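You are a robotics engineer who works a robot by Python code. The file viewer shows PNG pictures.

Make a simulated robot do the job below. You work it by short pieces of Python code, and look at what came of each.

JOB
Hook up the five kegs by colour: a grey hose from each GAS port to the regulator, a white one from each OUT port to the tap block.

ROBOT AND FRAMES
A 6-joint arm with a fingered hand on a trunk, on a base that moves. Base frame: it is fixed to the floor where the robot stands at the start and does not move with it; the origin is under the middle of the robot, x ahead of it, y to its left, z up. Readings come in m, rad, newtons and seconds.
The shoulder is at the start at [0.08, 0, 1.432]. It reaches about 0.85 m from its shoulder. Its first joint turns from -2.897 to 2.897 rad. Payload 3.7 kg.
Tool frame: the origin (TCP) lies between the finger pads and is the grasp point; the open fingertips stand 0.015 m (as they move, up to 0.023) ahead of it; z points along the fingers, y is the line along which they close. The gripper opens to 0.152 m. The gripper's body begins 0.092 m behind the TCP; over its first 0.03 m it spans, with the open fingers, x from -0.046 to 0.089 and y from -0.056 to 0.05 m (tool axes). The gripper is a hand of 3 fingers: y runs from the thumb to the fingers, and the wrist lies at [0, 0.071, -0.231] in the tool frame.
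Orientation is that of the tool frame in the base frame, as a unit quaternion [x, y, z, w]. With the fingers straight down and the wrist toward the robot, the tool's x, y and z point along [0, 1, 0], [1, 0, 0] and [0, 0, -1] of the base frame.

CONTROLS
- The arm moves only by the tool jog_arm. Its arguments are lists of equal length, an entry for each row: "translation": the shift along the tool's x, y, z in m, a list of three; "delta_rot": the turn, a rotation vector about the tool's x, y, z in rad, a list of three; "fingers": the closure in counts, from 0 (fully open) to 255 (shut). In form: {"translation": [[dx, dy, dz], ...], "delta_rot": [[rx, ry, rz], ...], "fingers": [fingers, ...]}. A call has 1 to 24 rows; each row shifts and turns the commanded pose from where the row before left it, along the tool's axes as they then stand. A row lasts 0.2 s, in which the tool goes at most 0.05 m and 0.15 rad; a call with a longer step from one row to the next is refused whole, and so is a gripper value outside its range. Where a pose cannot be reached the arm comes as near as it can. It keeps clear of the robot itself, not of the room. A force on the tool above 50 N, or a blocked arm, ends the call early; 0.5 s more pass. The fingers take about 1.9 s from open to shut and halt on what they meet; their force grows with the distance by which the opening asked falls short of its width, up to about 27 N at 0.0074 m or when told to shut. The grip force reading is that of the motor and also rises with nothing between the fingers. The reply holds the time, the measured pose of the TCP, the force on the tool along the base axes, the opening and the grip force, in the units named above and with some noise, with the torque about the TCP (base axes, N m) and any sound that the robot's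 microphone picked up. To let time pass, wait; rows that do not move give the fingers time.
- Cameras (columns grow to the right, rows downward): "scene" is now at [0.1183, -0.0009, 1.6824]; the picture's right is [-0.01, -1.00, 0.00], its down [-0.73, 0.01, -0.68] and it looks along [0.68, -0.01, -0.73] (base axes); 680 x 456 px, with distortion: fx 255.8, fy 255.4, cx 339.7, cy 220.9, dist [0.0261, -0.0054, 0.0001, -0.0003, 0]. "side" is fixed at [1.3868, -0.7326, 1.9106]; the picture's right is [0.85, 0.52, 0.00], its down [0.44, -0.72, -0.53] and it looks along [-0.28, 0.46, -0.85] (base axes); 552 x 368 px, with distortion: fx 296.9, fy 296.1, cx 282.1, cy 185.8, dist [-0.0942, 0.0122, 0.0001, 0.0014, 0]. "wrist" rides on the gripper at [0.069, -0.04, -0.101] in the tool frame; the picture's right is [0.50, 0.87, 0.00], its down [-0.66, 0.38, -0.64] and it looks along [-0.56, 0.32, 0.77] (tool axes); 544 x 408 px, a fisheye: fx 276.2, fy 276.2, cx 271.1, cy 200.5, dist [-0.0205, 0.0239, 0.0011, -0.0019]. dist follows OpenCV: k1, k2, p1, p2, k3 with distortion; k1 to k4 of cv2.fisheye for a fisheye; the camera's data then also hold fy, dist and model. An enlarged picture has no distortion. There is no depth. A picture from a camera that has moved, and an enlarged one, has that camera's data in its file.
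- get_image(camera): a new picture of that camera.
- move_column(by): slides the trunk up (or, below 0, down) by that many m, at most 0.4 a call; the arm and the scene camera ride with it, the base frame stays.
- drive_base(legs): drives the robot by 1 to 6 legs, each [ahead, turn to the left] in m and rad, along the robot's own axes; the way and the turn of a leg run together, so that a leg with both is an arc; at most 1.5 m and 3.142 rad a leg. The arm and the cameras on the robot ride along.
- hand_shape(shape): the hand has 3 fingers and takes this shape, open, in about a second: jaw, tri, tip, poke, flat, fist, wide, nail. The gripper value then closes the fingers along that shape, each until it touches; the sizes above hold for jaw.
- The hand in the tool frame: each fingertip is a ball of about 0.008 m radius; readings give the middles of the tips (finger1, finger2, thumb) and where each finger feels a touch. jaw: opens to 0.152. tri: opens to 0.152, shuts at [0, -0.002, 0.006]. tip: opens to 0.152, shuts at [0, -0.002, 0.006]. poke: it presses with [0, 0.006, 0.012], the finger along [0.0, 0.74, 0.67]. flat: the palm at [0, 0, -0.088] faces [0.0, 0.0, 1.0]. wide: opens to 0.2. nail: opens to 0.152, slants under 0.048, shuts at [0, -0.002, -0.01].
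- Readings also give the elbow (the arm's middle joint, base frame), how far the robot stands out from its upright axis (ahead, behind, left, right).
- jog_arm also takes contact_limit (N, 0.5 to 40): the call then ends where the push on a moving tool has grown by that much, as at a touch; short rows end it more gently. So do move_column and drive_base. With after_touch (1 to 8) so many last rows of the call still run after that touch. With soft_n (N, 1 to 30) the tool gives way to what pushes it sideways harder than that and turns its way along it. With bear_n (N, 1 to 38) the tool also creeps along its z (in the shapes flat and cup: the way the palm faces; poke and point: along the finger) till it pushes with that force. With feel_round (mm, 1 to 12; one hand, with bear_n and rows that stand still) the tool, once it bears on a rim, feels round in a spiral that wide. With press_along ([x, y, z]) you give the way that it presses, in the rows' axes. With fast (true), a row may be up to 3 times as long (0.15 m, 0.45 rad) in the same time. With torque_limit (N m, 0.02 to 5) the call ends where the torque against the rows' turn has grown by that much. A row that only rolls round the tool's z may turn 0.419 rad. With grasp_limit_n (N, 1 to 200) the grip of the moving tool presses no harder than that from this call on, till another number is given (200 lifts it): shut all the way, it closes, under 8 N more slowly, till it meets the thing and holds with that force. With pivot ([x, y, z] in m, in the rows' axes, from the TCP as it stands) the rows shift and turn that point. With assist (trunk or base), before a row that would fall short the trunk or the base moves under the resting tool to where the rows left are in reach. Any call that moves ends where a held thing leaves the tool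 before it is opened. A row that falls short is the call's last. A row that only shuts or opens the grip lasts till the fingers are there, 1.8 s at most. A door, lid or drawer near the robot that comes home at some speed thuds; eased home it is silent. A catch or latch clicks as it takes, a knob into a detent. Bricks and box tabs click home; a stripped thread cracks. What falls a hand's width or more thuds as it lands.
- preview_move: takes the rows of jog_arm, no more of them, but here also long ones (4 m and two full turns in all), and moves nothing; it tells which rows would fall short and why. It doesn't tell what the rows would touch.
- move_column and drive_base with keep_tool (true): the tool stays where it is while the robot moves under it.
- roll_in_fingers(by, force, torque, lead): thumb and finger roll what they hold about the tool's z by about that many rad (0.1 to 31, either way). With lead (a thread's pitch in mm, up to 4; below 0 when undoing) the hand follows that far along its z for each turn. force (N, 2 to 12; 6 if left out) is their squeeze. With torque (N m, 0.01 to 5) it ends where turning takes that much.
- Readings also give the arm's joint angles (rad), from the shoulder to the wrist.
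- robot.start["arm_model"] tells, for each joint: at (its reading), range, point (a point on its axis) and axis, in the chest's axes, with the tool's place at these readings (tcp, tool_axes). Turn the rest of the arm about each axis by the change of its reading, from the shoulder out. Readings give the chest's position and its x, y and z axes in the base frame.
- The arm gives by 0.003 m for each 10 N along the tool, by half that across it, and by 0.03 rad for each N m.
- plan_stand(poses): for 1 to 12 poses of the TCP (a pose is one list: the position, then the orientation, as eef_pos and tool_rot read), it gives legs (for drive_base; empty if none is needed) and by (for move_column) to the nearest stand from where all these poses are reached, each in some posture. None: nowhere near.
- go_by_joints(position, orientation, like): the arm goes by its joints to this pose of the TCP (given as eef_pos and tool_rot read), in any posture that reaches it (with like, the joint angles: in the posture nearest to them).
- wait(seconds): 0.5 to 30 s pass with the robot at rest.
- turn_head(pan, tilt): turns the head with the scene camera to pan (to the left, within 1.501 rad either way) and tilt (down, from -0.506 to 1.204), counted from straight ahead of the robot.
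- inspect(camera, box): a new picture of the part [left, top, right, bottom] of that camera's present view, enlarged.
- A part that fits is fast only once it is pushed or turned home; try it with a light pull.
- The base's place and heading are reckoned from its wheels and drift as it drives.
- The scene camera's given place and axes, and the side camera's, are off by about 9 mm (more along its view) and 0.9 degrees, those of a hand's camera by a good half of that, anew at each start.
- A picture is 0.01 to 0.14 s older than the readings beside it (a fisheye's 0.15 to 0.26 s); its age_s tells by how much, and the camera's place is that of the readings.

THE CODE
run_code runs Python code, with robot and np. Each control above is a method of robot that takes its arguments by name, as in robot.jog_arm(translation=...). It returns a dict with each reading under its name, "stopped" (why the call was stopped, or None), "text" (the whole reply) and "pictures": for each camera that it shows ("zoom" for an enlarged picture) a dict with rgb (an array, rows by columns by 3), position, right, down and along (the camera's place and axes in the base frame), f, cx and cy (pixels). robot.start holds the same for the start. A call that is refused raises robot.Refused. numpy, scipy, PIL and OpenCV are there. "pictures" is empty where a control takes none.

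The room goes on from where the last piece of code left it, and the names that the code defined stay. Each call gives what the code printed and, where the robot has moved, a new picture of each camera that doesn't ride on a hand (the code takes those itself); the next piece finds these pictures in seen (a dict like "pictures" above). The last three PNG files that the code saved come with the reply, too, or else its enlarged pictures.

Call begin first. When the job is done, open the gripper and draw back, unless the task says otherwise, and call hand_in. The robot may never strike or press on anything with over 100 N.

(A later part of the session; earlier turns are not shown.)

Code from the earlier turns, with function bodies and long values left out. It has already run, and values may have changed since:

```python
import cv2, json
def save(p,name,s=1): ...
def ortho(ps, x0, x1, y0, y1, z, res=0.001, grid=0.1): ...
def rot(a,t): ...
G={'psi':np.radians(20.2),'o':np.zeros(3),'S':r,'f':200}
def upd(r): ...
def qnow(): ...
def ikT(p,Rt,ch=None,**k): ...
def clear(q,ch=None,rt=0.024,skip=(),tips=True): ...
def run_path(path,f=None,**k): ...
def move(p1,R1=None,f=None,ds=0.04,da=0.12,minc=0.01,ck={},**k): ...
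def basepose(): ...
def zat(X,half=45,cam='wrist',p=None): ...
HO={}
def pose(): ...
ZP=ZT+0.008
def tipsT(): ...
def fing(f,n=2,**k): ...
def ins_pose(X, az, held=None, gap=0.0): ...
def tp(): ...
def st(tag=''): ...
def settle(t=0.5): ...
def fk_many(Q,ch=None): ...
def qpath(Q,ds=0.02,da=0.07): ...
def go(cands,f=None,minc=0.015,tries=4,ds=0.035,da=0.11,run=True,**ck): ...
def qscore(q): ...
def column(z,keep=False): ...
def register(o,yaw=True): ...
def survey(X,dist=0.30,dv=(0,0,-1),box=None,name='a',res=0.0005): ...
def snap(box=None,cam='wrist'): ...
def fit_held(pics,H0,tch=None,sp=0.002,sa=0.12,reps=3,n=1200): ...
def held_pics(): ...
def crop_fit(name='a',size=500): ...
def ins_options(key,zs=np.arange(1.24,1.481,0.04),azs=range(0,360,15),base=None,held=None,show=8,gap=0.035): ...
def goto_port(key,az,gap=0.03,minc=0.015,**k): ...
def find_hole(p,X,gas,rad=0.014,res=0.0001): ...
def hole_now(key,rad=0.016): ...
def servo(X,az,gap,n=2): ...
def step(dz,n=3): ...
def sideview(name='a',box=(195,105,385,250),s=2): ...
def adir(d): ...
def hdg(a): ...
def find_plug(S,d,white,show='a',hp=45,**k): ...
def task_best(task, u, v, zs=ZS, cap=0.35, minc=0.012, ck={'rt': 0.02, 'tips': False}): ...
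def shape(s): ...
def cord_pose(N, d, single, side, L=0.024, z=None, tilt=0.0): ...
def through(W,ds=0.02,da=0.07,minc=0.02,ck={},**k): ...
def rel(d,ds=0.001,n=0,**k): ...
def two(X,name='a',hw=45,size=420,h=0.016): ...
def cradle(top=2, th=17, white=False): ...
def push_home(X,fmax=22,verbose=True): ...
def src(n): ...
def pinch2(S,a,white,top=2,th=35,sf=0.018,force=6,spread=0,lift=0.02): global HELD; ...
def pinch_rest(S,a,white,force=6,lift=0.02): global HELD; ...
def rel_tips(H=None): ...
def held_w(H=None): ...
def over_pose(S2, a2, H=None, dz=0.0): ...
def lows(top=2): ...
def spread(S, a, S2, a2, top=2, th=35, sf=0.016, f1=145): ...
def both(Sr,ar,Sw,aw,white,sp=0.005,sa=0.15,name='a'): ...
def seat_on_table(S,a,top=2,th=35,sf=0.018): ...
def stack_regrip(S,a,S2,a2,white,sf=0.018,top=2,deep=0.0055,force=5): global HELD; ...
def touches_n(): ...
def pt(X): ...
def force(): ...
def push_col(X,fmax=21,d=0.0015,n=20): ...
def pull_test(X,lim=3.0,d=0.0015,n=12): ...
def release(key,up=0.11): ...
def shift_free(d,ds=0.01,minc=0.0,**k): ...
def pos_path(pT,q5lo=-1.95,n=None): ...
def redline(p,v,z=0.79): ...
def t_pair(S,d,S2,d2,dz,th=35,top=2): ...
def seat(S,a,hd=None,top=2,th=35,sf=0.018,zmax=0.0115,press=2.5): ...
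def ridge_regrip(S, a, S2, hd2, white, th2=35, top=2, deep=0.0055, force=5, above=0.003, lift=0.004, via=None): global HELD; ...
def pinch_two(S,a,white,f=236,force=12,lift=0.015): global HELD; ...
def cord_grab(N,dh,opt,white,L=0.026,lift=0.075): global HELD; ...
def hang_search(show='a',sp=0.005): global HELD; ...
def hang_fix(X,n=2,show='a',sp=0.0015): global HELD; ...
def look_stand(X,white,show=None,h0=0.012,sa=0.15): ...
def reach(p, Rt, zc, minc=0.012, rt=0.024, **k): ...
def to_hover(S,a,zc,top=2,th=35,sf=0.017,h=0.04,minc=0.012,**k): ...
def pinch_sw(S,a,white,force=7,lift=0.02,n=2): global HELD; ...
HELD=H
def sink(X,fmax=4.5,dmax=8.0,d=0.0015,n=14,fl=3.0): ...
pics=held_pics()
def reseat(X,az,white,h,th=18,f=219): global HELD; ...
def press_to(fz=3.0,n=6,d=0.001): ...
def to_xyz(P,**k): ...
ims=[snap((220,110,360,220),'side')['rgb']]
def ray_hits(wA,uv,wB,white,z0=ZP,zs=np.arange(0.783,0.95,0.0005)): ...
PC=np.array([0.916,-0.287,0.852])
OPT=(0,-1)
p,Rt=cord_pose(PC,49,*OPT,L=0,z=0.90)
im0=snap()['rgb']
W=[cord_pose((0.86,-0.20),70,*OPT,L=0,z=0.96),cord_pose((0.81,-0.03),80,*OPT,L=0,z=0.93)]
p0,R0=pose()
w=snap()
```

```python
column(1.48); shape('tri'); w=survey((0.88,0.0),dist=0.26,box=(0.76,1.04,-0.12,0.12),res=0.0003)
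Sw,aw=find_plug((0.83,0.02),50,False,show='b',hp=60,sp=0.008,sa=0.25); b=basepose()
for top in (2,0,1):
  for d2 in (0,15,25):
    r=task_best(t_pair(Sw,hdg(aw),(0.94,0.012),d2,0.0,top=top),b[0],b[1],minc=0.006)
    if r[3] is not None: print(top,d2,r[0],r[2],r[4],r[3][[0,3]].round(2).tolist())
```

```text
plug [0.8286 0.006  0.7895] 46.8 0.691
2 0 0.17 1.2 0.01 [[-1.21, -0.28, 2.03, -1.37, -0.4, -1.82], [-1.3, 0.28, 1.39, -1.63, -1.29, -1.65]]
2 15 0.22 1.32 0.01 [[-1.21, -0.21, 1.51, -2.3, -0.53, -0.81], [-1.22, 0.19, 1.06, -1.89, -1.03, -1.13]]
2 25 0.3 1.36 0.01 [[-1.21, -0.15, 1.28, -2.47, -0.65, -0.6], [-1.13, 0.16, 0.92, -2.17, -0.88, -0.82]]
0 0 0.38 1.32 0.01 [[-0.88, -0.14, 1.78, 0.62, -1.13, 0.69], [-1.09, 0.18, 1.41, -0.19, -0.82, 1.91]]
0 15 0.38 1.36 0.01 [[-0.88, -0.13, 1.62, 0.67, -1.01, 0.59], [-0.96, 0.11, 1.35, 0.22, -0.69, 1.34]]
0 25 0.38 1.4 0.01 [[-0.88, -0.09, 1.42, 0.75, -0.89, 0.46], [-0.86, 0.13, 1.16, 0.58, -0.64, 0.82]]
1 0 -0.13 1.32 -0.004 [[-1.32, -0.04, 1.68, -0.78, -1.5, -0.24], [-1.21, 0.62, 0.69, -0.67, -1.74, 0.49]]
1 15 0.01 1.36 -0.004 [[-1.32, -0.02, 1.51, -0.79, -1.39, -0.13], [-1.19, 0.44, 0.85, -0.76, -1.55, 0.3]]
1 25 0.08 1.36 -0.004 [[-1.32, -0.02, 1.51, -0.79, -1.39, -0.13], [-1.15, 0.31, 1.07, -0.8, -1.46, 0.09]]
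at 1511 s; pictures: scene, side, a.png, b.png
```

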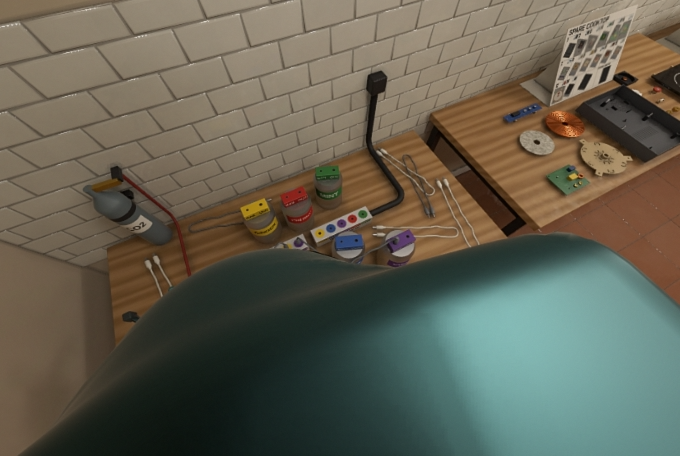

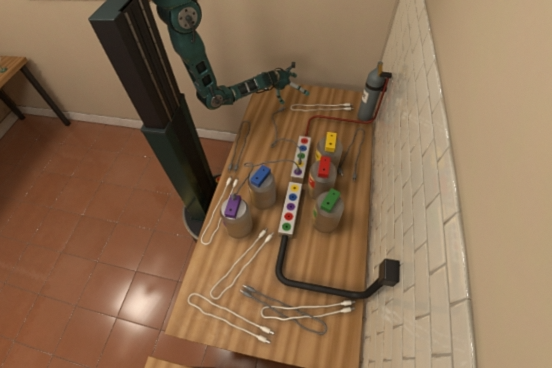

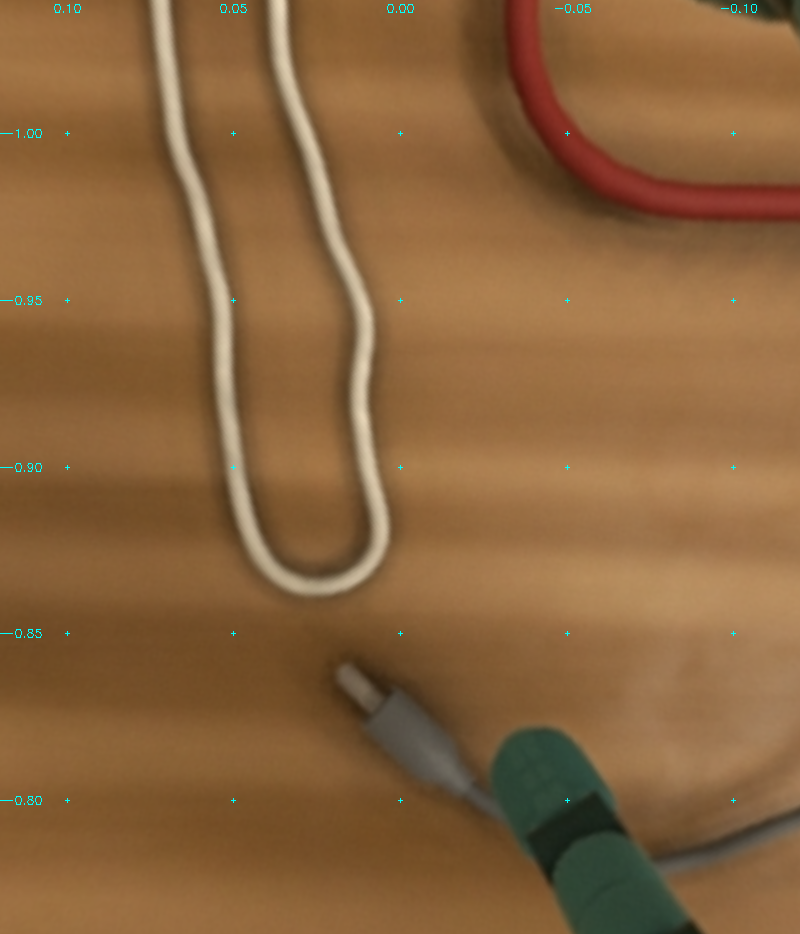

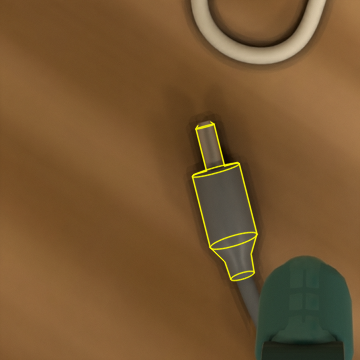

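```python
G['target']='Yg'
for top in (0,2):
    print('top',top); o=ins_options('Yg',held=cradle(top,16),show=7,gap=0.04)
```

```text
top 0
(np.float64(1.36), 195, np.float64(0.31), (0.0444, 'kegY', 'f1m'), [-0.17, 0.54, 1.88, -0.56, -1.7, -2.35])
(np.float64(1.36), 210, np.float64(0.38), (0.0402, 'kegY', 'f1m'), [-0.1, 0.52, 1.93, -0.32, -1.63, -2.56])
(np.float64(1.4), 285, np.float64(0.37), (0.0278, 'kegY', 'f1m'), [0.17, 0.67, 1.45, 0.77, -1.64, 2.56])
(np.float64(1.44), 180, np.float64(0.39), (0.046, 'kegY', 'f1m'), [-0.23, 0.46, 1.68, -0.74, -1.62, -1.98])
(np.float64(1.44), 300, np.float64(0.34), (0.0294, 'kegY', 'f1m'), [0.17, 0.73, 1.18, 0.86, -1.67, 2.24])
(np.float64(1.48), 165, np.float64(0.33), (0.0445, 'kegY', 'f1m'), [-0.27, 0.49, 1.46, -0.85, -1.68, -1.66])
(np.float64(1.48), 270, np.float64(0.36), (0.0278, 'kegY', 'f1m'), [0.15, 0.5, 1.44, 0.64, -1.35, 2.64])
top 2
(np.float64(1.44), 45, np.float64(0.35), (0.0408, 'kegY', 'tm'), [-0.06, 0.75, 1.24, 0.26, -1.66, 2.52])
(np.float64(1.44), 330, np.float64(0.36), (0.0404, 'kegY', 'tm'), [-0.07, 0.75, 1.24, -0.24, -1.64, -2.58])
(np.float64(1.48), 60, np.float64(0.37), (0.0421, 'kegY', 'tm'), [-0.06, 0.72, 1.15, 0.34, -1.61, 2.25])
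(np.float64(1.48), 75, np.float64(0.3), (0.0452, 'kegY', 'tm'), [-0.06, 0.72, 1.15, 0.39, -1.7, 2.01])
(np.float64(1.48), 300, np.float64(0.33), (0.0294, 'kegY', 'tm'), [-0.07, 0.72, 1.15, -0.38, -1.68, -2.08])
(np.float64(1.48), 315, np.float64(0.37), (0.0346, 'kegY', 'tm'), [-0.07, 0.72, 1.15, -0.32, -1.59, -2.31])
(np.float64(1.48), 30, np.float64(0.27), (0.0417, 'kegY', 'tm'), [-0.06, 0.72, 1.15, 0.17, -1.49, 2.73])
at 1511 s; pictures: none, as the robot has not moved
```

```python
TOP=0; G['top']=TOP
to_hover(Sw,aw,1.36,top=TOP,th=35)
Sw,aw=find_plug(Sw,hdg(aw),False,show='b',hp=90,sp=0.003,sa=0.1)
if seat(Sw,aw,top=TOP,th=35,sf=0.018):
    pinch_sw(Sw,aw,False,force=5,lift=0.013,n=1)
    CR=np.array([0.922,0.0118,0]); p1,R1=over_pose(CR+adir(18)*0.016,adir(18)); move(p1,R1,ds=0.008,da=0.04,minc=-1); settle(); st('over')
    H=fit_held(held_pics()[:1],HELD,tp(),sa=0.1); rel_tips(H); HELD=H; crop_fit('a'); print(held_w()); save(snap(),'c',1.2)
```

```text
posture [[-0.85, -0.13, 1.77, 0.62, -1.13, 0.69]]
plug [0.8275 0.0063 0.7881] 46.9 0.75
208 z 0.802 tipz [0.8164 0.7891 0.7894] r [0.022  0.0228 0.022 ] tz [0.0064 0.0059 0.0063] [False, False, True] chord None 0.0278 0.0 [-0.5, -0.3, -0.7]
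219 z 0.8003 tipz [0.8107 0.7896 0.7904] r [0.0168 0.018  0.0178] tz [0.006  0.0063 0.0053] [False, True, True] chord 24.2 0.0207 0.6 [0.2, 0.2, 2.1]
pinched z 0.7991 tipz [0.8056 0.7888 0.7901] r [0.0103 0.017  0.0158] tz [0.0035 0.0051 0.0052] [False, True, True] chord 20.8 0.0176 4.8 [-0.3, -0.2, 3.6]
lifted z 0.8104 tipz [0.8181 0.8002 0.8004] r [0.0123 0.0175 0.0163] tz [0.0042 0.0044 0.0063] [False, True, True] chord 16.5 0.0186 2.5 [0.5, -0.1, -0.4]
held [ 0.6 -0.2 20.6] [0.517 0.268 0.813] th 35.6 score 0.565 off []
tips (behind shoulder, left, up) mm [[6.4, 0.2, 19.2], [19.3, -14.8, 1.8], [16.1, 14.2, 1.3]]
over z 0.8112 tipz [0.8189 0.801  0.8011] r [0.0123 0.0175 0.0163] tz [0.0042 0.0044 0.0063] [False, True, True] chord 15.9 0.0182 3.2 [0.6, -0.7, 0.0]
held [ 1.1 -0.9 20.4] [0.556 0.224 0.8  ] th 36.8 score 0.555 off []
tips (behind shoulder, left, up) mm [[6.1, 0.6, 19.1], [20.0, -14.4, 2.5], [15.2, 14.4, 0.8]]
(array([0.93623682, 0.01834933, 0.79997238]), array([0.93106939, 0.36343822, 0.03197585]))
at 1539 s; pictures: scene, side, b.png, a.png, c.png
```

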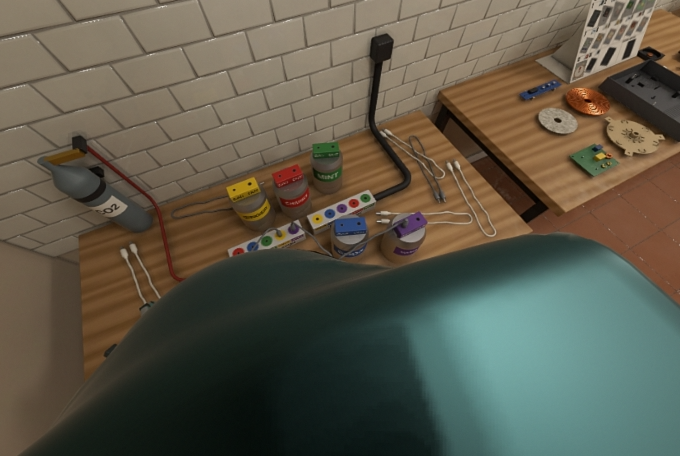

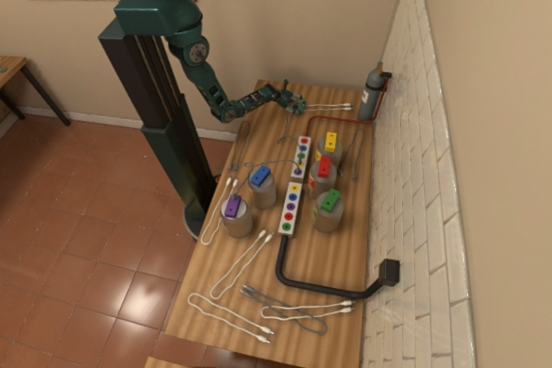

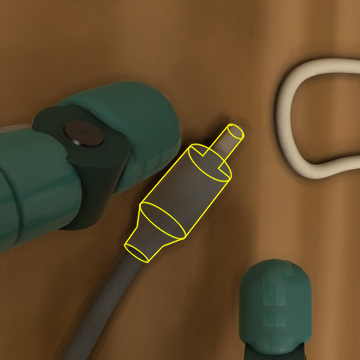

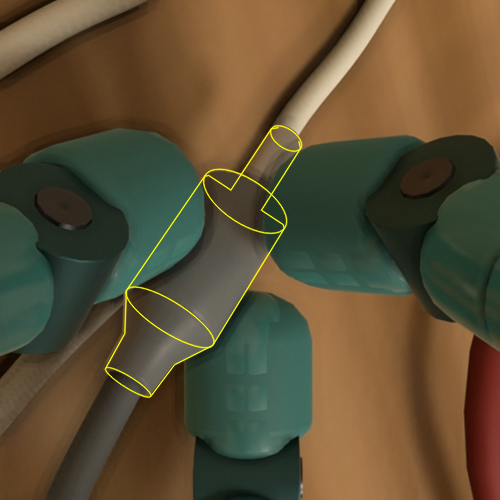

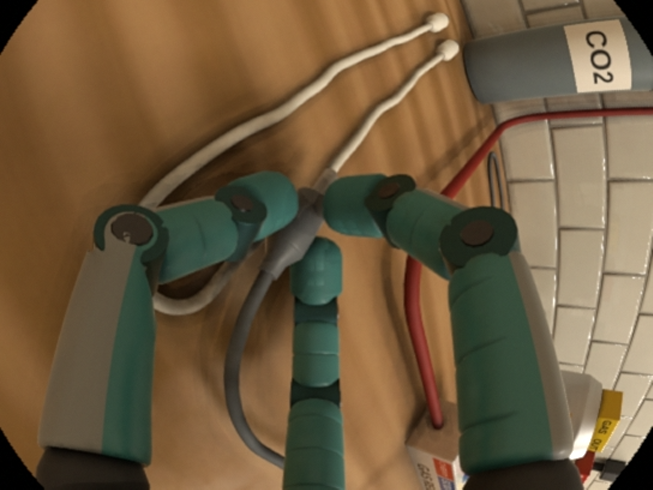

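```python
def ridge_press(zt=0.7892,fmax=9,grip=2,n=18):
    top=G['top']; fing(255,2,grasp_limit_n=grip); log=[]
    for i in range(n):
        z=tipsT()[lows(top),2].mean(); r=step(-0.002 if z>zt+0.009 else -0.001,2); F=r.get('mean force',r['wrist_force']); z=tipsT()[lows(top),2].mean()
        log.append((round(float(z),4),round(F[2],1),np.hypot(*np.array(r['fingertips'])[:,:2].T).round(4).tolist()))
        if r['stopped'] or F[2]>fmax or (z<zt and F[2]>2): break
    for l in log: print(l)
ridge_press(); st('pressed')
H=fit_held(held_pics()[:1],HELD,tp(),sa=0.1,sp=0.003); rel_tips(H); crop_fit('a'); print(held_w(H))
```

```text
(0.799, -0.3, [0.0138, 0.0175, 0.0162])
(0.7974, -0.2, [0.0138, 0.0175, 0.0162])
(0.7953, 0.0, [0.0138, 0.0171, 0.0158])
(0.7945, 0.2, [0.0138, 0.0171, 0.0158])
(0.7935, 0.6, [0.0138, 0.0171, 0.0158])
(0.7933, 1.5, [0.0138, 0.0156, 0.0158])
(0.7932, 1.2, [0.0138, 0.0156, 0.0163])
(0.7916, 1.0, [0.0138, 0.0156, 0.0158])
(0.7912, 0.9, [0.0138, 0.0156, 0.0158])
(0.7903, 2.4, [0.0138, 0.0171, 0.0158])
(0.7904, 3.3, [0.0138, 0.0171, 0.0158])
(0.789, 5.0, [0.0138, 0.0173, 0.015])
pressed z 0.7995 tipz [0.8085 0.7883 0.7897] r [0.0138 0.0173 0.015 ] tz [0.0043 0.0065 0.0061] [True, True, True] chord 19.0 0.0171 2.1 [1.5, 0.2, 6.0]
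held [ 3.6  2.  18.3] [0.644 0.298 0.705] th 45.2 score 0.532 off []
tips (behind shoulder, left, up) mm [[3.0, 1.7, 16.7], [18.6, -13.7, -0.0], [16.2, 13.9, -0.6]]
(array([0.93794683, 0.01634812, 0.7925491 ]), array([0.92246533, 0.33944447, 0.18394339]))
at 1554 s; pictures: scene, side, a.png
```

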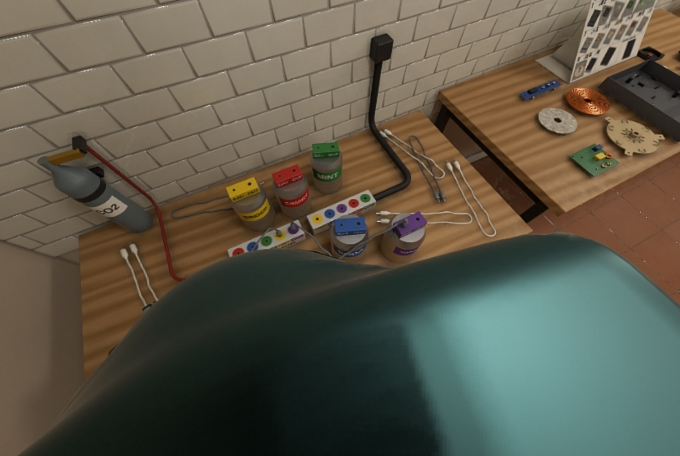

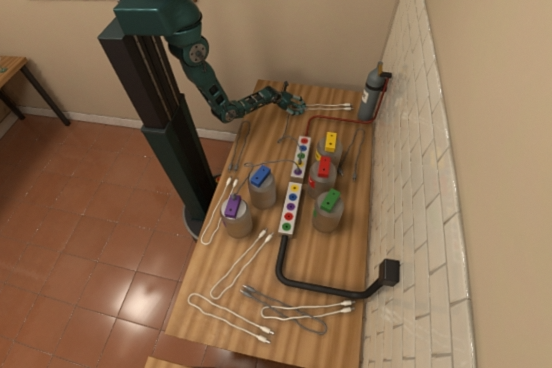

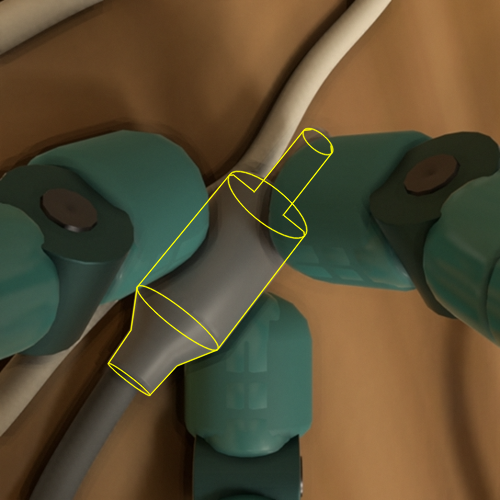

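```python
HELD=H; fing(255,2,grasp_limit_n=4); rel([0,0,0.010],0.003,n=2); st('up')
w=snap([170,90,380,300]); im=ortho([w],0.87,0.97,-0.04,0.06,0.783,0.000125,0.01)
T=tipsT(); S_,a_=held_w()
def mark(im,P,u1,v1,res,c=(255,255,0),r=4): cv2.circle(im,(int((v1-P[1])/res),int((u1-P[0])/res)),r,c,1,cv2.LINE_AA)
im=np.ascontiguousarray(im)
for P in T: mark(im,P,0.97,0.06,0.000125,r=8)
for s in (0,0.012,0.024): mark(im,S_-a_*s,0.97,0.06,0.000125,(255,0,0))
save(im,'a'); print(T.round(4),S_,a_)
```

```text
up z 0.8064 tipz [0.8142 0.7963 0.7966] r [0.0121 0.0161 0.015 ] tz [0.0038 0.0058 0.0061] [False, True, True] chord 14.5 0.0145 3.5 [0.7, -0.4, 0.6]
[[ 0.932   0.0132  0.8142]
 [ 0.9263 -0.0019  0.7963]
 [ 0.919   0.0238  0.7966]] [0.9387998  0.0163701  0.79932282] [0.92241052 0.34174459 0.17991516]
at 1556 s; pictures: scene, side, a.png
```

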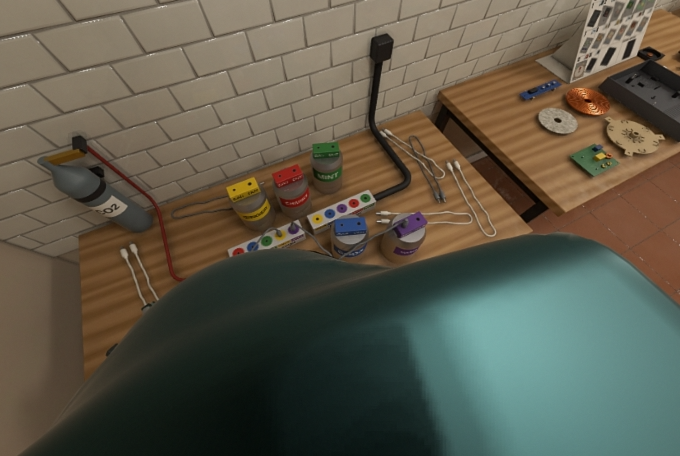

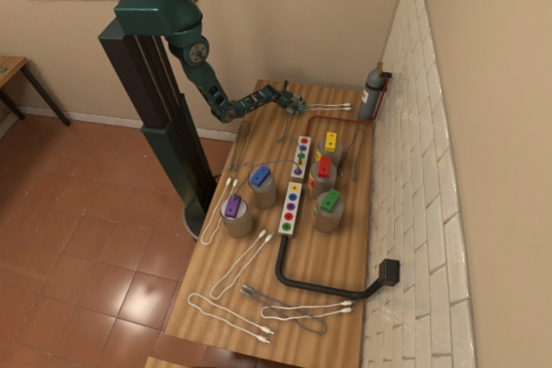

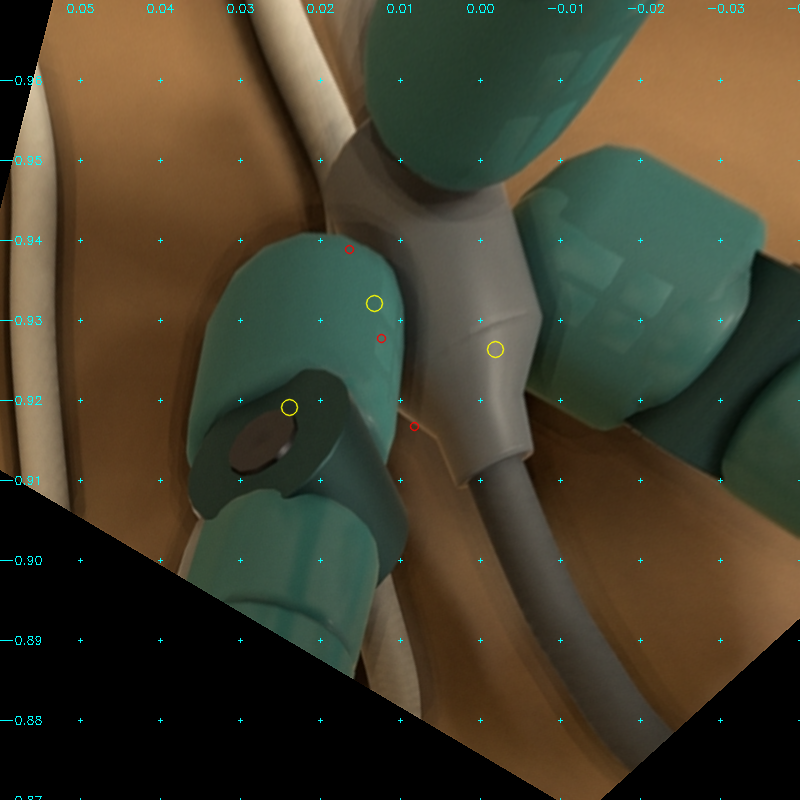

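```python
H=fit_held(held_pics()[:1],HELD,tp(),sa=0.1); rel_tips(H); HELD=H
p1,R1=over_pose(np.array([0.917,0.0155,0])+adir(7)*0.021,adir(7)); move(p1,R1,ds=0.004,da=0.04,minc=-1); settle(); print(tipsT().round(4))
ridge_press(); st('pressed')
H=fit_held(held_pics()[:1],HELD,tp(),sa=0.15,sp=0.003); rel_tips(H); crop_fit('a'); print(held_w(H))
```

```text
held [ 4.   0.9 19.3] [0.617 0.251 0.746] th 41.8 score 0.498 off []
tips (behind shoulder, left, up) mm [[6.3, -0.3, 16.4], [19.4, -13.4, 1.0], [16.5, 13.1, -1.1]]
[[0.9289 0.0173 0.8121]
 [0.9199 0.0037 0.796 ]
 [0.9196 0.0305 0.7963]]
(0.7953, -0.4, [0.0111, 0.0161, 0.016])
(0.7944, -0.0, [0.0111, 0.0161, 0.016])
(0.7928, -0.1, [0.0111, 0.0161, 0.016])
(0.7918, 0.3, [0.0125, 0.0167, 0.016])
(0.7908, 1.0, [0.0125, 0.0167, 0.016])
(0.7906, 1.7, [0.0125, 0.0163, 0.016])
(0.7896, 2.2, [0.0125, 0.0163, 0.016])
(0.7887, 3.4, [0.0125, 0.0163, 0.016])
pressed z 0.799 tipz [0.8066 0.7887 0.7888] r [0.0125 0.0163 0.016 ] tz [0.0047 0.007  0.0063] [True, True, True] chord 15.5 0.0149 2.2 [1.5, -1.2, 3.4]
held [ 5.5  1.  19.2] [0.624 0.218 0.75 ] th 41.4 score 0.556 off []
tips (behind shoulder, left, up) mm [[6.4, 0.7, 15.0], [19.6, -14.1, -0.2], [17.0, 13.9, -3.2]]
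(array([0.93798889, 0.01879782, 0.79245854]), array([0.98246408, 0.15013991, 0.11055471]))
at 1565 s; pictures: scene, side, a.png
```

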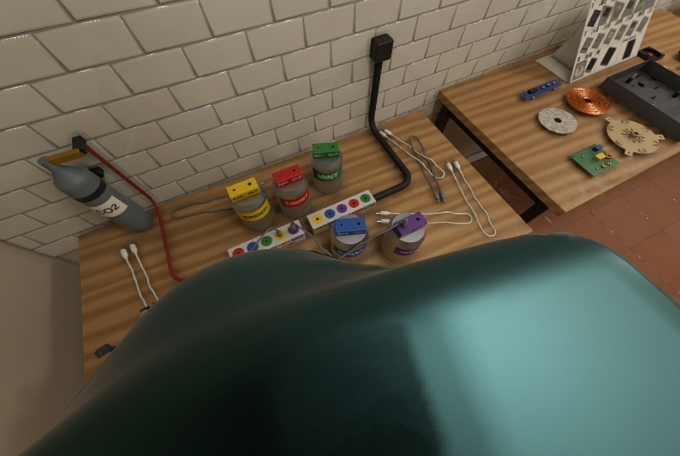

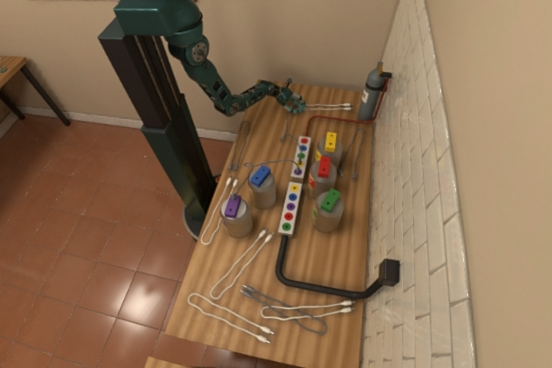

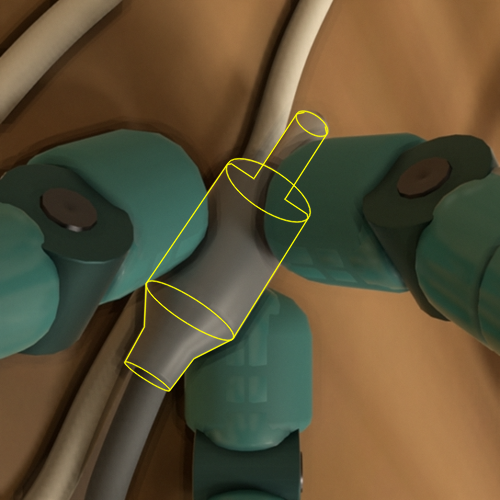

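```python
HELD=H; fing(255,4,grasp_limit_n=10); st('10'); rel([0,0,0.012],0.003,n=2); st('up')
H=fit_held(held_pics()[:1],HELD,tp(),sa=0.15,sp=0.002); rel_tips(H); HELD=H
fing(255,5,grasp_limit_n=200); st('27')
for i in range(3):
    H=fit_held(held_pics()[:1],HELD,tp(),sa=0.15,sp=0.002); rel_tips(H); HELD=H; settle(2.5); st('wait')
crop_fit('a')
```

```text
10 z 0.8003 tipz [0.8067 0.7908 0.7908] r [0.0104 0.0144 0.0152] tz [0.0038 0.0067 0.0059] [True, True, True] chord 14.6 0.0145 10.2 [-0.3, -0.5, 3.9]
up z 0.8101 tipz [0.8154 0.8007 0.8006] r [0.0084 0.0144 0.0152] tz [0.0028 0.0067 0.0059] [True, True, True] chord 15.7 0.0144 7.1 [0.2, 0.8, -0.4]
held [ 3.   0.3 21.2] [0.495 0.188 0.848] th 32.0 score 0.521 off []
tips (behind shoulder, left, up) mm [[12.7, 0.0, 14.5], [18.4, -12.4, 0.2], [17.3, 13.4, -1.5]]
27 z 0.8106 tipz [0.8145 0.8009 0.8019] r [0.0064 0.0146 0.0137] tz [0.0023 0.0052 0.0056] [True, True, True] chord 14.9 0.0145 23.1 [0.9, 0.7, -0.6]
held [ 1.5 -0.6 21.2] [0.41  0.158 0.898] th 26.1 score 0.495 off []
tips (behind shoulder, left, up) mm [[14.7, 0.8, 13.0], [19.3, -12.1, -0.9], [16.7, 11.7, -0.7]]
wait z 0.8106 tipz [0.8135 0.8009 0.8019] r [0.005  0.0146 0.0137] tz [0.0021 0.0052 0.0056] [True, True, True] chord 14.2 0.0142 27.5 [0.5, -0.8, 0.3]
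held [ 0.9 -1.  21.1] [0.384 0.147 0.911] th 24.3 score 0.468 off []
tips (behind shoulder, left, up) mm [[15.5, -0.2, 12.0], [18.8, -12.3, -0.9], [16.3, 11.6, -0.6]]
wait z 0.8106 tipz [0.8135 0.8009 0.8019] r [0.005  0.0146 0.0137] tz [0.0021 0.0052 0.0056] [True, True, True] chord 15.9 0.0142 27.0 [-0.3, 0.3, -0.5]
held [ 0.8 -0.9 21.4] [0.391 0.144 0.909] th 24.6 score 0.49 off []
tips (behind shoulder, left, up) mm [[15.6, 0.1, 12.3], [19.1, -12.0, -0.6], [16.5, 11.9, -0.3]]
wait z 0.8106 tipz [0.8135 0.8009 0.8019] r [0.005  0.0146 0.0137] tz [0.0021 0.0052 0.0056] [True, True, True] chord 16.0 0.0142 27.2 [-0.4, 0.2, -0.6]
at 1577 s; pictures: scene, side, a.png
```

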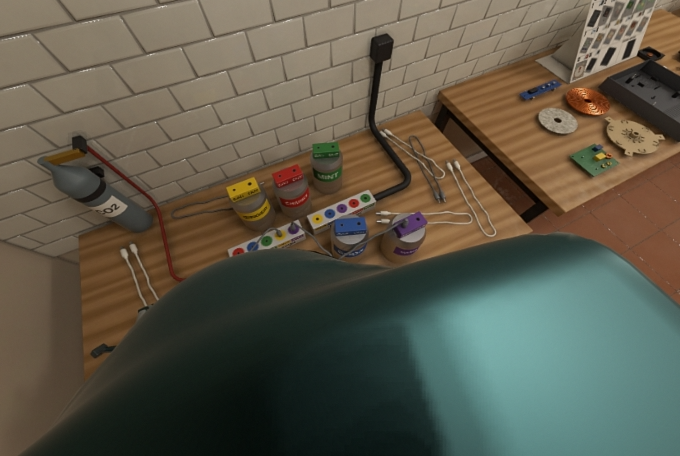

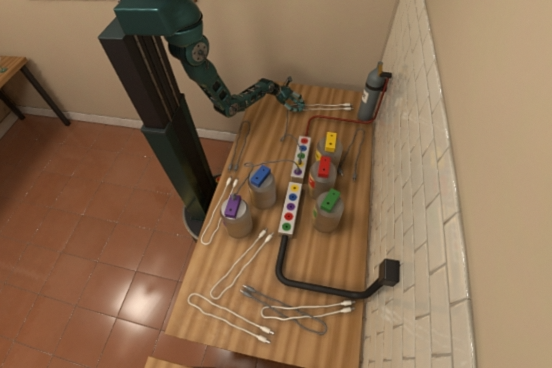

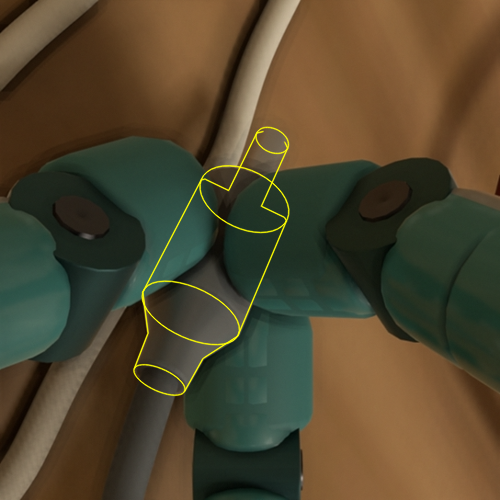

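```python
X=HO['Yg']; G['target']='Yg'; rel([0,0,0.02],0.01); o=ins_options('Yg',show=8,gap=0.04,azs=range(120,240,10))
column(1.44); AZ=170
pv,Rv=ins_pose(np.array([1.06,-0.15,0.93]),np.radians(150)); c=[q for q in ikT(pv,Rv) if q[4]<0]; print(c)
Q=go(c,held=HELD,rt=0.02,minc=0.02,run=False,zmin=0.91); print(fk_many(Q)[0][::50].round(3))
```

```text
(np.float64(1.32), 220, np.float64(0.32), (0.0387, 'kegY', 'f1m'), [-0.02, 0.53, 2.07, -0.17, -1.68, -2.52])
(np.float64(1.32), 230, np.float64(0.35), (0.0334, 'kegY', 'f1m'), [0.04, 0.54, 2.04, 0.02, -1.66, -2.64])
(np.float64(1.36), 200, np.float64(0.36), (0.0458, 'kegY', 'f1m'), [-0.15, 0.45, 2.01, -0.54, -1.65, -2.21])
(np.float64(1.36), 210, np.float64(0.41), (0.043, 'kegY', 'f1m'), [-0.09, 0.44, 2.03, -0.36, -1.6, -2.35])
(np.float64(1.4), 190, np.float64(0.39), (0.047, 'kegY', 'f1m'), [-0.21, 0.4, 1.9, -0.69, -1.62, -1.99])
(np.float64(1.44), 180, np.float64(0.38), (0.0465, 'kegY', 'f1m'), [-0.26, 0.38, 1.76, -0.82, -1.63, -1.75])
(np.float64(1.48), 170, np.float64(0.35), (0.0444, 'kegY', 'f1m'), [-0.3, 0.4, 1.58, -0.9, -1.66, -1.5])
(np.float64(1.48), 160, np.float64(0.23), (0.0424, 'kegY', 'f1m'), [-0.33, 0.46, 1.47, -0.95, -1.78, -1.35])
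[array([-0.67021351,  0.79427281,  0.67690799, -0.82709264, -1.90549589,
       -0.65211744])]
[[ 0.919  0.016  0.908]
 [ 0.96  -0.018  0.925]
 [ 0.988 -0.039  0.938]
 [ 1.008 -0.055  0.942]
 [ 1.023 -0.071  0.942]
 [ 1.033 -0.087  0.942]
 [ 1.041 -0.101  0.946]
 [ 1.048 -0.12   0.953]]
at 1579 s; pictures: scene, side
```

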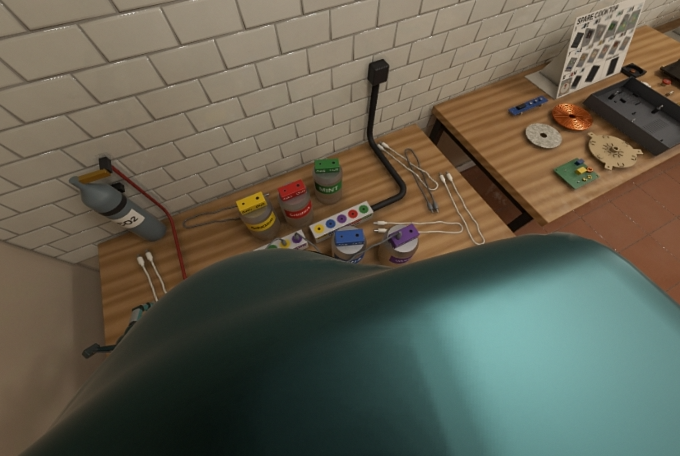

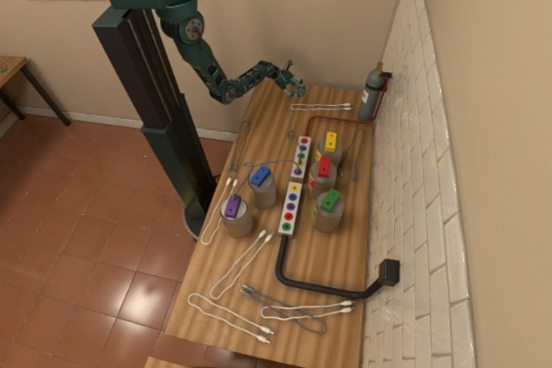

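```python
pv,Rv=ins_pose(np.array([1.13,-0.075,0.92]),np.radians(185)); c=[q for q in ikT(pv,Rv) if q[4]<0]; print(c)
Q=go(c,held=HELD,rt=0.02,minc=0.02,run=False,zmin=0.93); print(fk_many(Q)[0][::50].round(3))
run_path(qpath(Q,0.012,0.06)); st('via'); settle(); ims=[snap((250,90,390,200),'side')['rgb']]
column(1.48); AZ=175
goto_port('Yg',AZ,gap=0.03); ims.append(snap((250,90,390,200),'side')['rgb']); save(np.hstack(ims),'c')
h=hole_now('Yg'); pics=held_pics(); H=fit_held(pics,HELD,tp(),sp=0.002,sa=0.08); crop_fit('a',420); rel_tips(H); HELD=H; print(pt(X))
```

```text
[]
Traceback (most recent call last):
  File "code202", line 2, in <module>
    Q=go(c,held=HELD,rt=0.02,minc=0.02,run=False,zmin=0.93); print(fk_many(Q)[0][::50].round(3))
  File "code48", line 10, in go
    raise Exception('no way %s'%info)
Exception: no way []
at 1579 s; pictures: none, as the robot has not moved
```

```python
def via_cands(P,azs=range(0,360,15),tilts=(0,),minc=0.03,held=None):
    out=[]
    for az in azs:
        p,Rt=ins_pose(np.array(P,float),np.radians(az),held)
        for t in tilts:
            M=rot(adir(az+90),np.radians(t)); piv=p+Rt@(held or HELD)['S']; p2=piv+M@(p-piv); R2=M@Rt
            for q in ikT(p2,R2):
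                if q[4]<0 and qscore(q)>0.08 and clear(q,rt=0.02)[0]>minc: out.append((q,az,t))
    return out
c=via_cands((1.13,-0.075,0.92),range(150,240,15),(0,15,30)); print([(az,t,q.round(2).tolist()) for q,az,t in c][:12])
```

```text
[(195, 0, [-0.64, 0.78, 0.66, -0.93, -1.25, -1.14]), (195, 15, [-0.69, 0.58, 0.9, -1.11, -1.2, -0.93]), (195, 30, [-0.73, 0.48, 0.86, -1.38, -1.13, -0.53]), (210, 0, [-0.59, 0.65, 0.93, -0.82, -1.09, -1.47]), (210, 15, [-0.6, 0.45, 1.12, -0.98, -0.94, -1.22]), (210, 30, [-0.61, 0.34, 1.1, -1.32, -0.79, -0.74]), (225, 0, [-0.52, 0.58, 1.05, -0.63, -0.91, -1.81]), (225, 15, [-0.49, 0.4, 1.2, -0.71, -0.68, -1.6]), (225, 30, [-0.46, 0.3, 1.17, -1.14, -0.41, -1.02])]
at 1579 s; pictures: none, as the robot has not moved
```

```python
Q=go([q for q,az,t in c if az==210 and t==15],held=HELD,rt=0.02,minc=0.02,run=False,zmin=0.93); print(fk_many(Q)[0][::50].round(3))
run_path(qpath(Q,0.012,0.06)); st('via'); settle(); ims=[snap((250,90,390,200),'side')['rgb']]
column(1.47); AZ=180
goto_port('Yg',AZ,gap=0.03); ims.append(snap((250,90,390,200),'side')['rgb']); save(np.hstack(ims),'c')
h=hole_now('Yg'); pics=held_pics(); H=fit_held(pics,HELD,tp(),sp=0.002,sa=0.08); crop_fit('a',420); rel_tips(H); HELD=H; print(pt(X),qnow().round(2))
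```

```text
[[ 9.190e-01  1.600e-02  9.080e-01]
 [ 9.620e-01  3.000e-03  9.410e-01]
 [ 9.900e-01  1.000e-03  9.590e-01]
 [ 1.013e+00 -1.000e-03  9.590e-01]
 [ 1.037e+00 -8.000e-03  9.530e-01]
 [ 1.061e+00 -1.800e-02  9.460e-01]
 [ 1.081e+00 -3.000e-02  9.430e-01]
 [ 1.099e+00 -4.900e-02  9.420e-01]]
via z 0.953 tipz [0.9495 0.9554 0.9517] r [0.0034 0.0146 0.0137] tz [0.0017 0.0052 0.0056] [True, True, True] chord 14.3 0.0138 26.9 [-1.4, 0.1, -0.2]
port z 1.0398 tipz [1.0402 1.0392 1.0367] r [0.0018 0.0146 0.0137] tz [-0.0012  0.0052  0.0056] [True, True, True] chord 14.3 0.0139 27.0 [0.3, 0.6, 0.3]
hole Yg [-1.2 -2. ] r 3.78
held [-0.6 -0.4 21.5] [0.442 0.235 0.866] th 30.0 score 0.458 off [ 0.8 -0.8]
tips (behind shoulder, left, up) mm [[18.4, -0.1, 13.4], [18.0, -11.8, 1.8], [16.6, 12.1, 2.5]]
[-1.1  3.1 30.8] [-0.27  0.35  1.67 -0.82 -1.54 -1.66]
at 1598 s; pictures: scene, side, c.png, a.png
```

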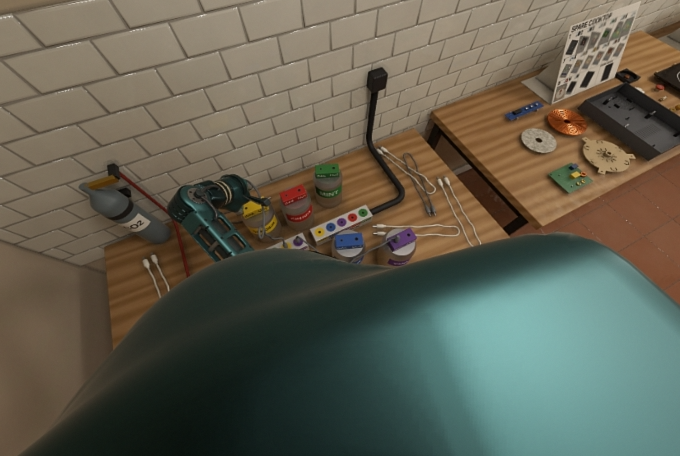

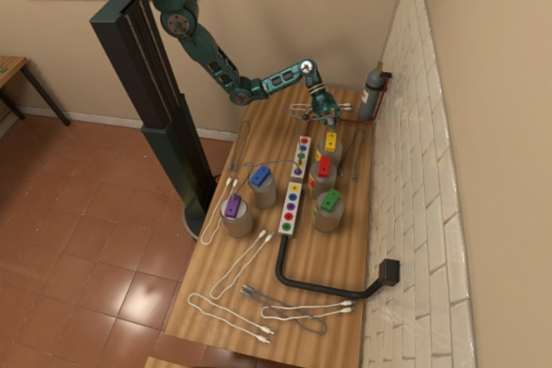

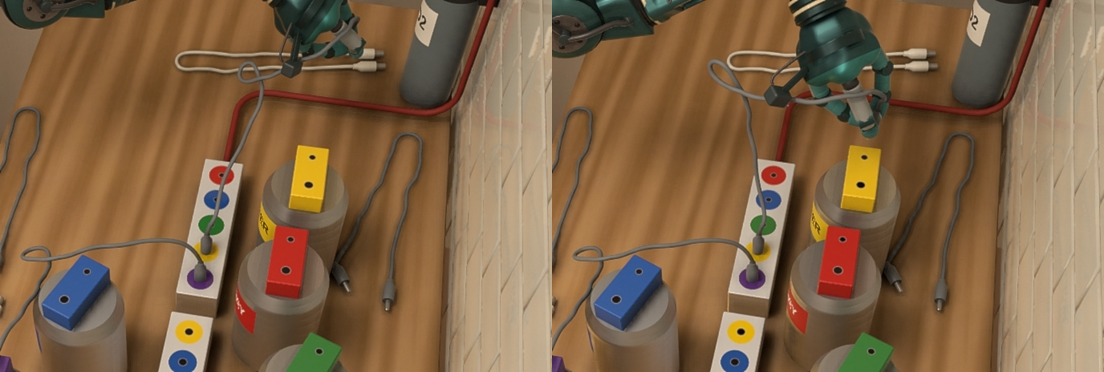

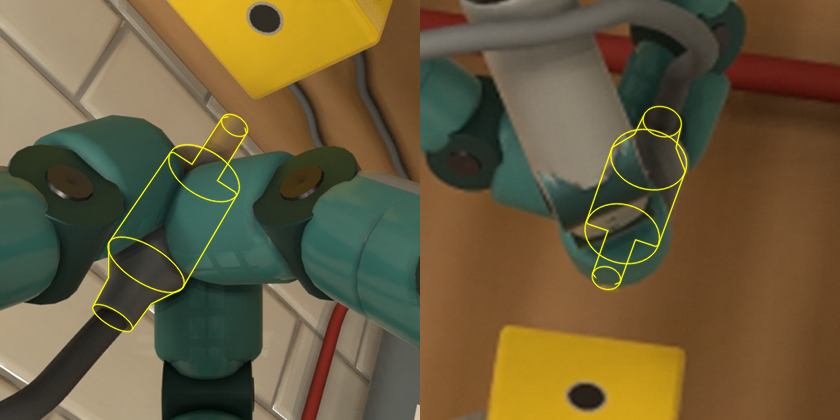

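```python
register({'Yg':h},yaw=False)
p,Rt=ins_pose(X,np.radians(AZ),gap=0.008); move(p,Rt,ds=0.008,da=0.05,minc=-0.002,ck={'tips':False},grasp_limit_n=10); print(servo(X,AZ,0.007,n=1)); st('near')
z=zat(X,60); pics=held_pics(); im=two(X,None)
f=find_hole(z,X,True,0.016)
if f is not None: print('hole',((f[0]-X)*1000).round(1)); register({'Yg':f[0]},yaw=False)
H=fit_held(pics[:1],HELD,tp(),sp=0.0012,sa=0.05,reps=2); crop_fit('a',420); rel_tips(H); HELD=H; print(pt(X),held_w()[1]); save(im,'b')
```

```text
registered 1 shift [-1.2 -2. ] yaw 0.0 res 0.0
(array([ 0.0004, -0.0002,  0.0003]), 0.0058)
near z 1.0149 tipz [1.0111 1.0128 1.0125] r [0.0049 0.0152 0.0149] tz [0.0016 0.0068 0.0067] [True, True, True] chord 14.5 0.0117 7.4 [-0.4, -0.5, 0.0]
hole [-0.4 -0.9  0. ]
registered 1 shift [-0.4 -0.9] yaw 0.0 res 0.0
held [-1.2 -0.3 23.1] [0.393 0.242 0.887] th 27.5 score 0.491 off []
tips (behind shoulder, left, up) mm [[16.3, 0.4, 15.3], [17.1, -13.3, 2.2], [17.6, 13.0, 2.1]]
[1.9 1.8 5.5] [ 0.04266984  0.02816993 -0.99869201]
at 1601 s; pictures: scene, side, a.png, b.png
```

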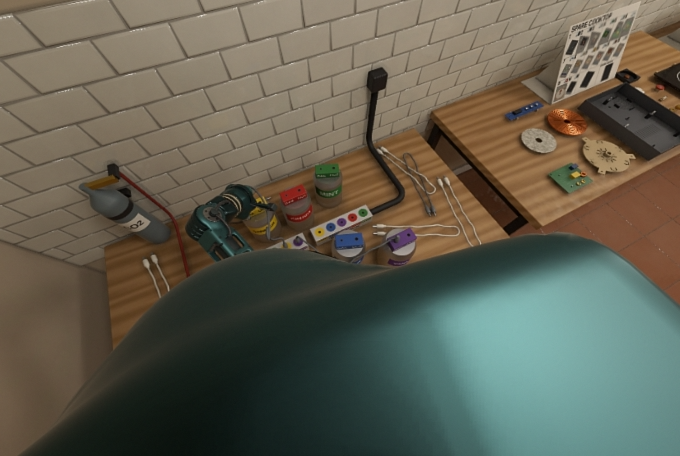

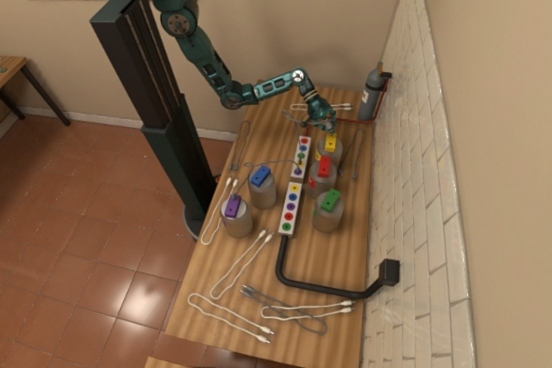

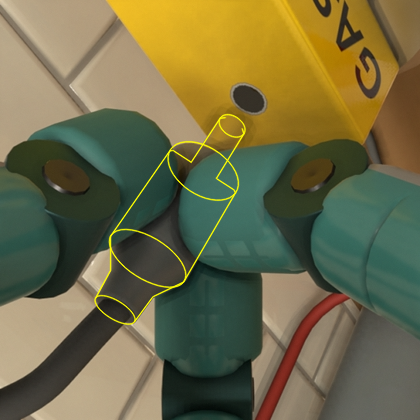

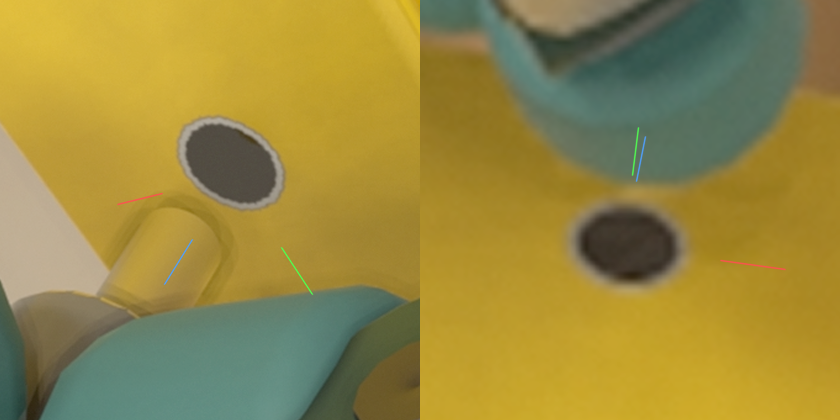

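```python
p,Rt=ins_pose(X,np.radians(AZ),gap=0.004); move(p+[0.0005,0.0006,0],Rt,ds=0.004,da=0.03,minc=-1); settle(); print(pt(X)); im0=two(X,None)
z,F=sink(X,fmax=3.5,dmax=8); st('in'); im1=two(X,None); save(np.vstack([im0,im1]),'b')
```

```text
[0.9 0.2 4.2]
[(2.9, 0.1, 0.2), (1.1, -0.3, 0.5), (0.3, -0.4, 0.2), (-2.2, -0.3, 0.5), (-2.5, 0.3, 0.2), (-3.9, 0.3, 0.6), (-5.3, 2.5, 0.5), (-6.3, 3.1, 0.4), (-6.7, 3.4, 0.3), (-9.1, 3.0, 0.4)]
in z 1.0007 tipz [0.9985 0.9978 0.9991] r [0.0035 0.0152 0.0145] tz [0.0006 0.0068 0.0059] [True, True, True] chord 14.8 0.0123 10.0 [0.6, 0.6, 2.2]
at 1614 s; pictures: scene, side, b.png
```

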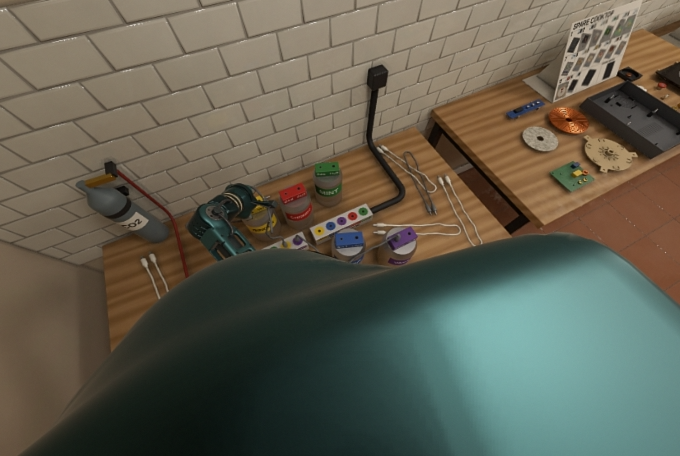

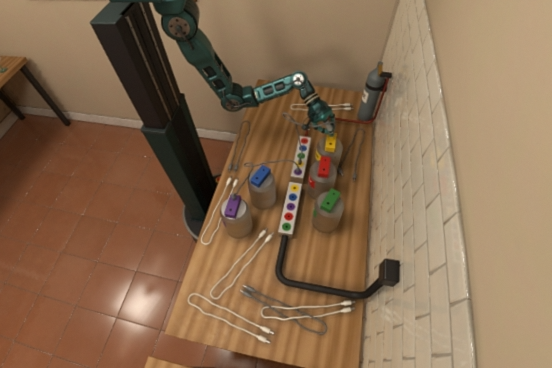

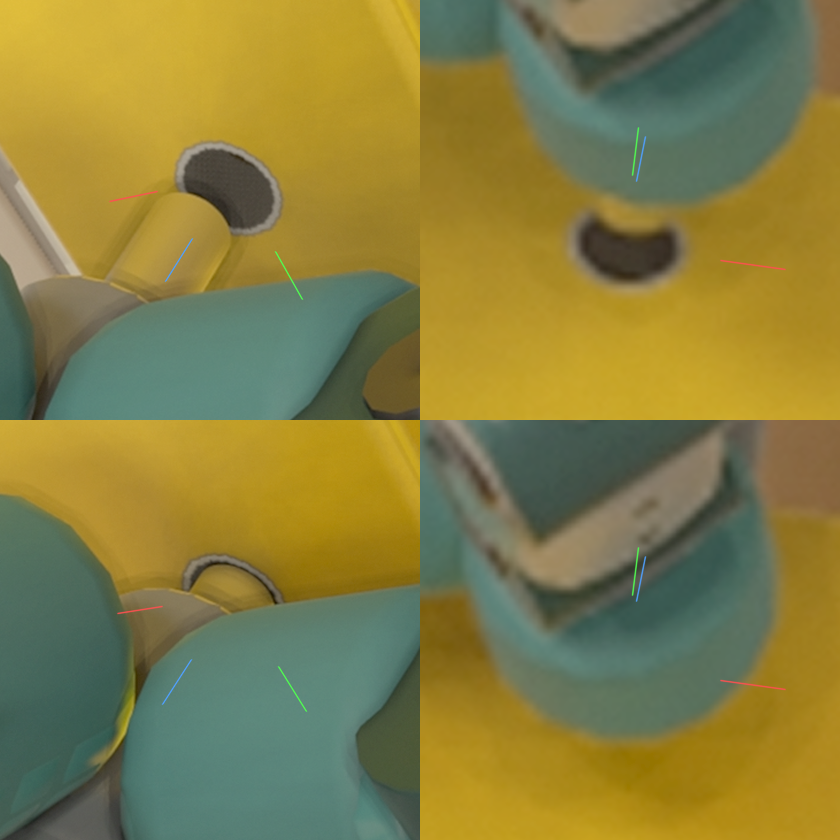

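```python
fing(255,3,grasp_limit_n=22); sn=push_col(X,fmax=19); st('home')
if sn: pull_test(X,2.5)
save(two(X,None),'a'); sideview('b',box=(250,80,390,190),s=1.3)
```

```text
[(-10.8, 4.3, 1.5), (-11.9, 5.1, 1.6), (-11.2, 6.7, 1.7), (-12.0, 8.6, 2.0), (-11.4, 10.4, 2.0), (-11.8, 11.4, 2.6), (-14.4, 12.8, 2.3), (-16.8, 9.6, 4.3), (-18.8, 8.8, 5.2), (-19.2, 9.4, 6.1), (-20.4, 10.1, 5.8), (-23.5, 9.0, 2.9), (-23.4, 10.6, 1.1), (-24.2, 12.3, 1.0), (-24.9, 15.0, 2.1), (-24.6, 16.4, 2.8), (-25.2, 18.0, 2.5), (-24.4, 21.2, 2.7)]
home z 0.9851 tipz [0.9873 0.984  0.9826] r [0.0013 0.0116 0.0115] tz [-0.0018  0.0042  0.0056] [False, True, False] chord None 0.0116 21.9 [1.1, -3.0, 21.6]
at 1634 s; pictures: scene, side, a.png, b.png
```

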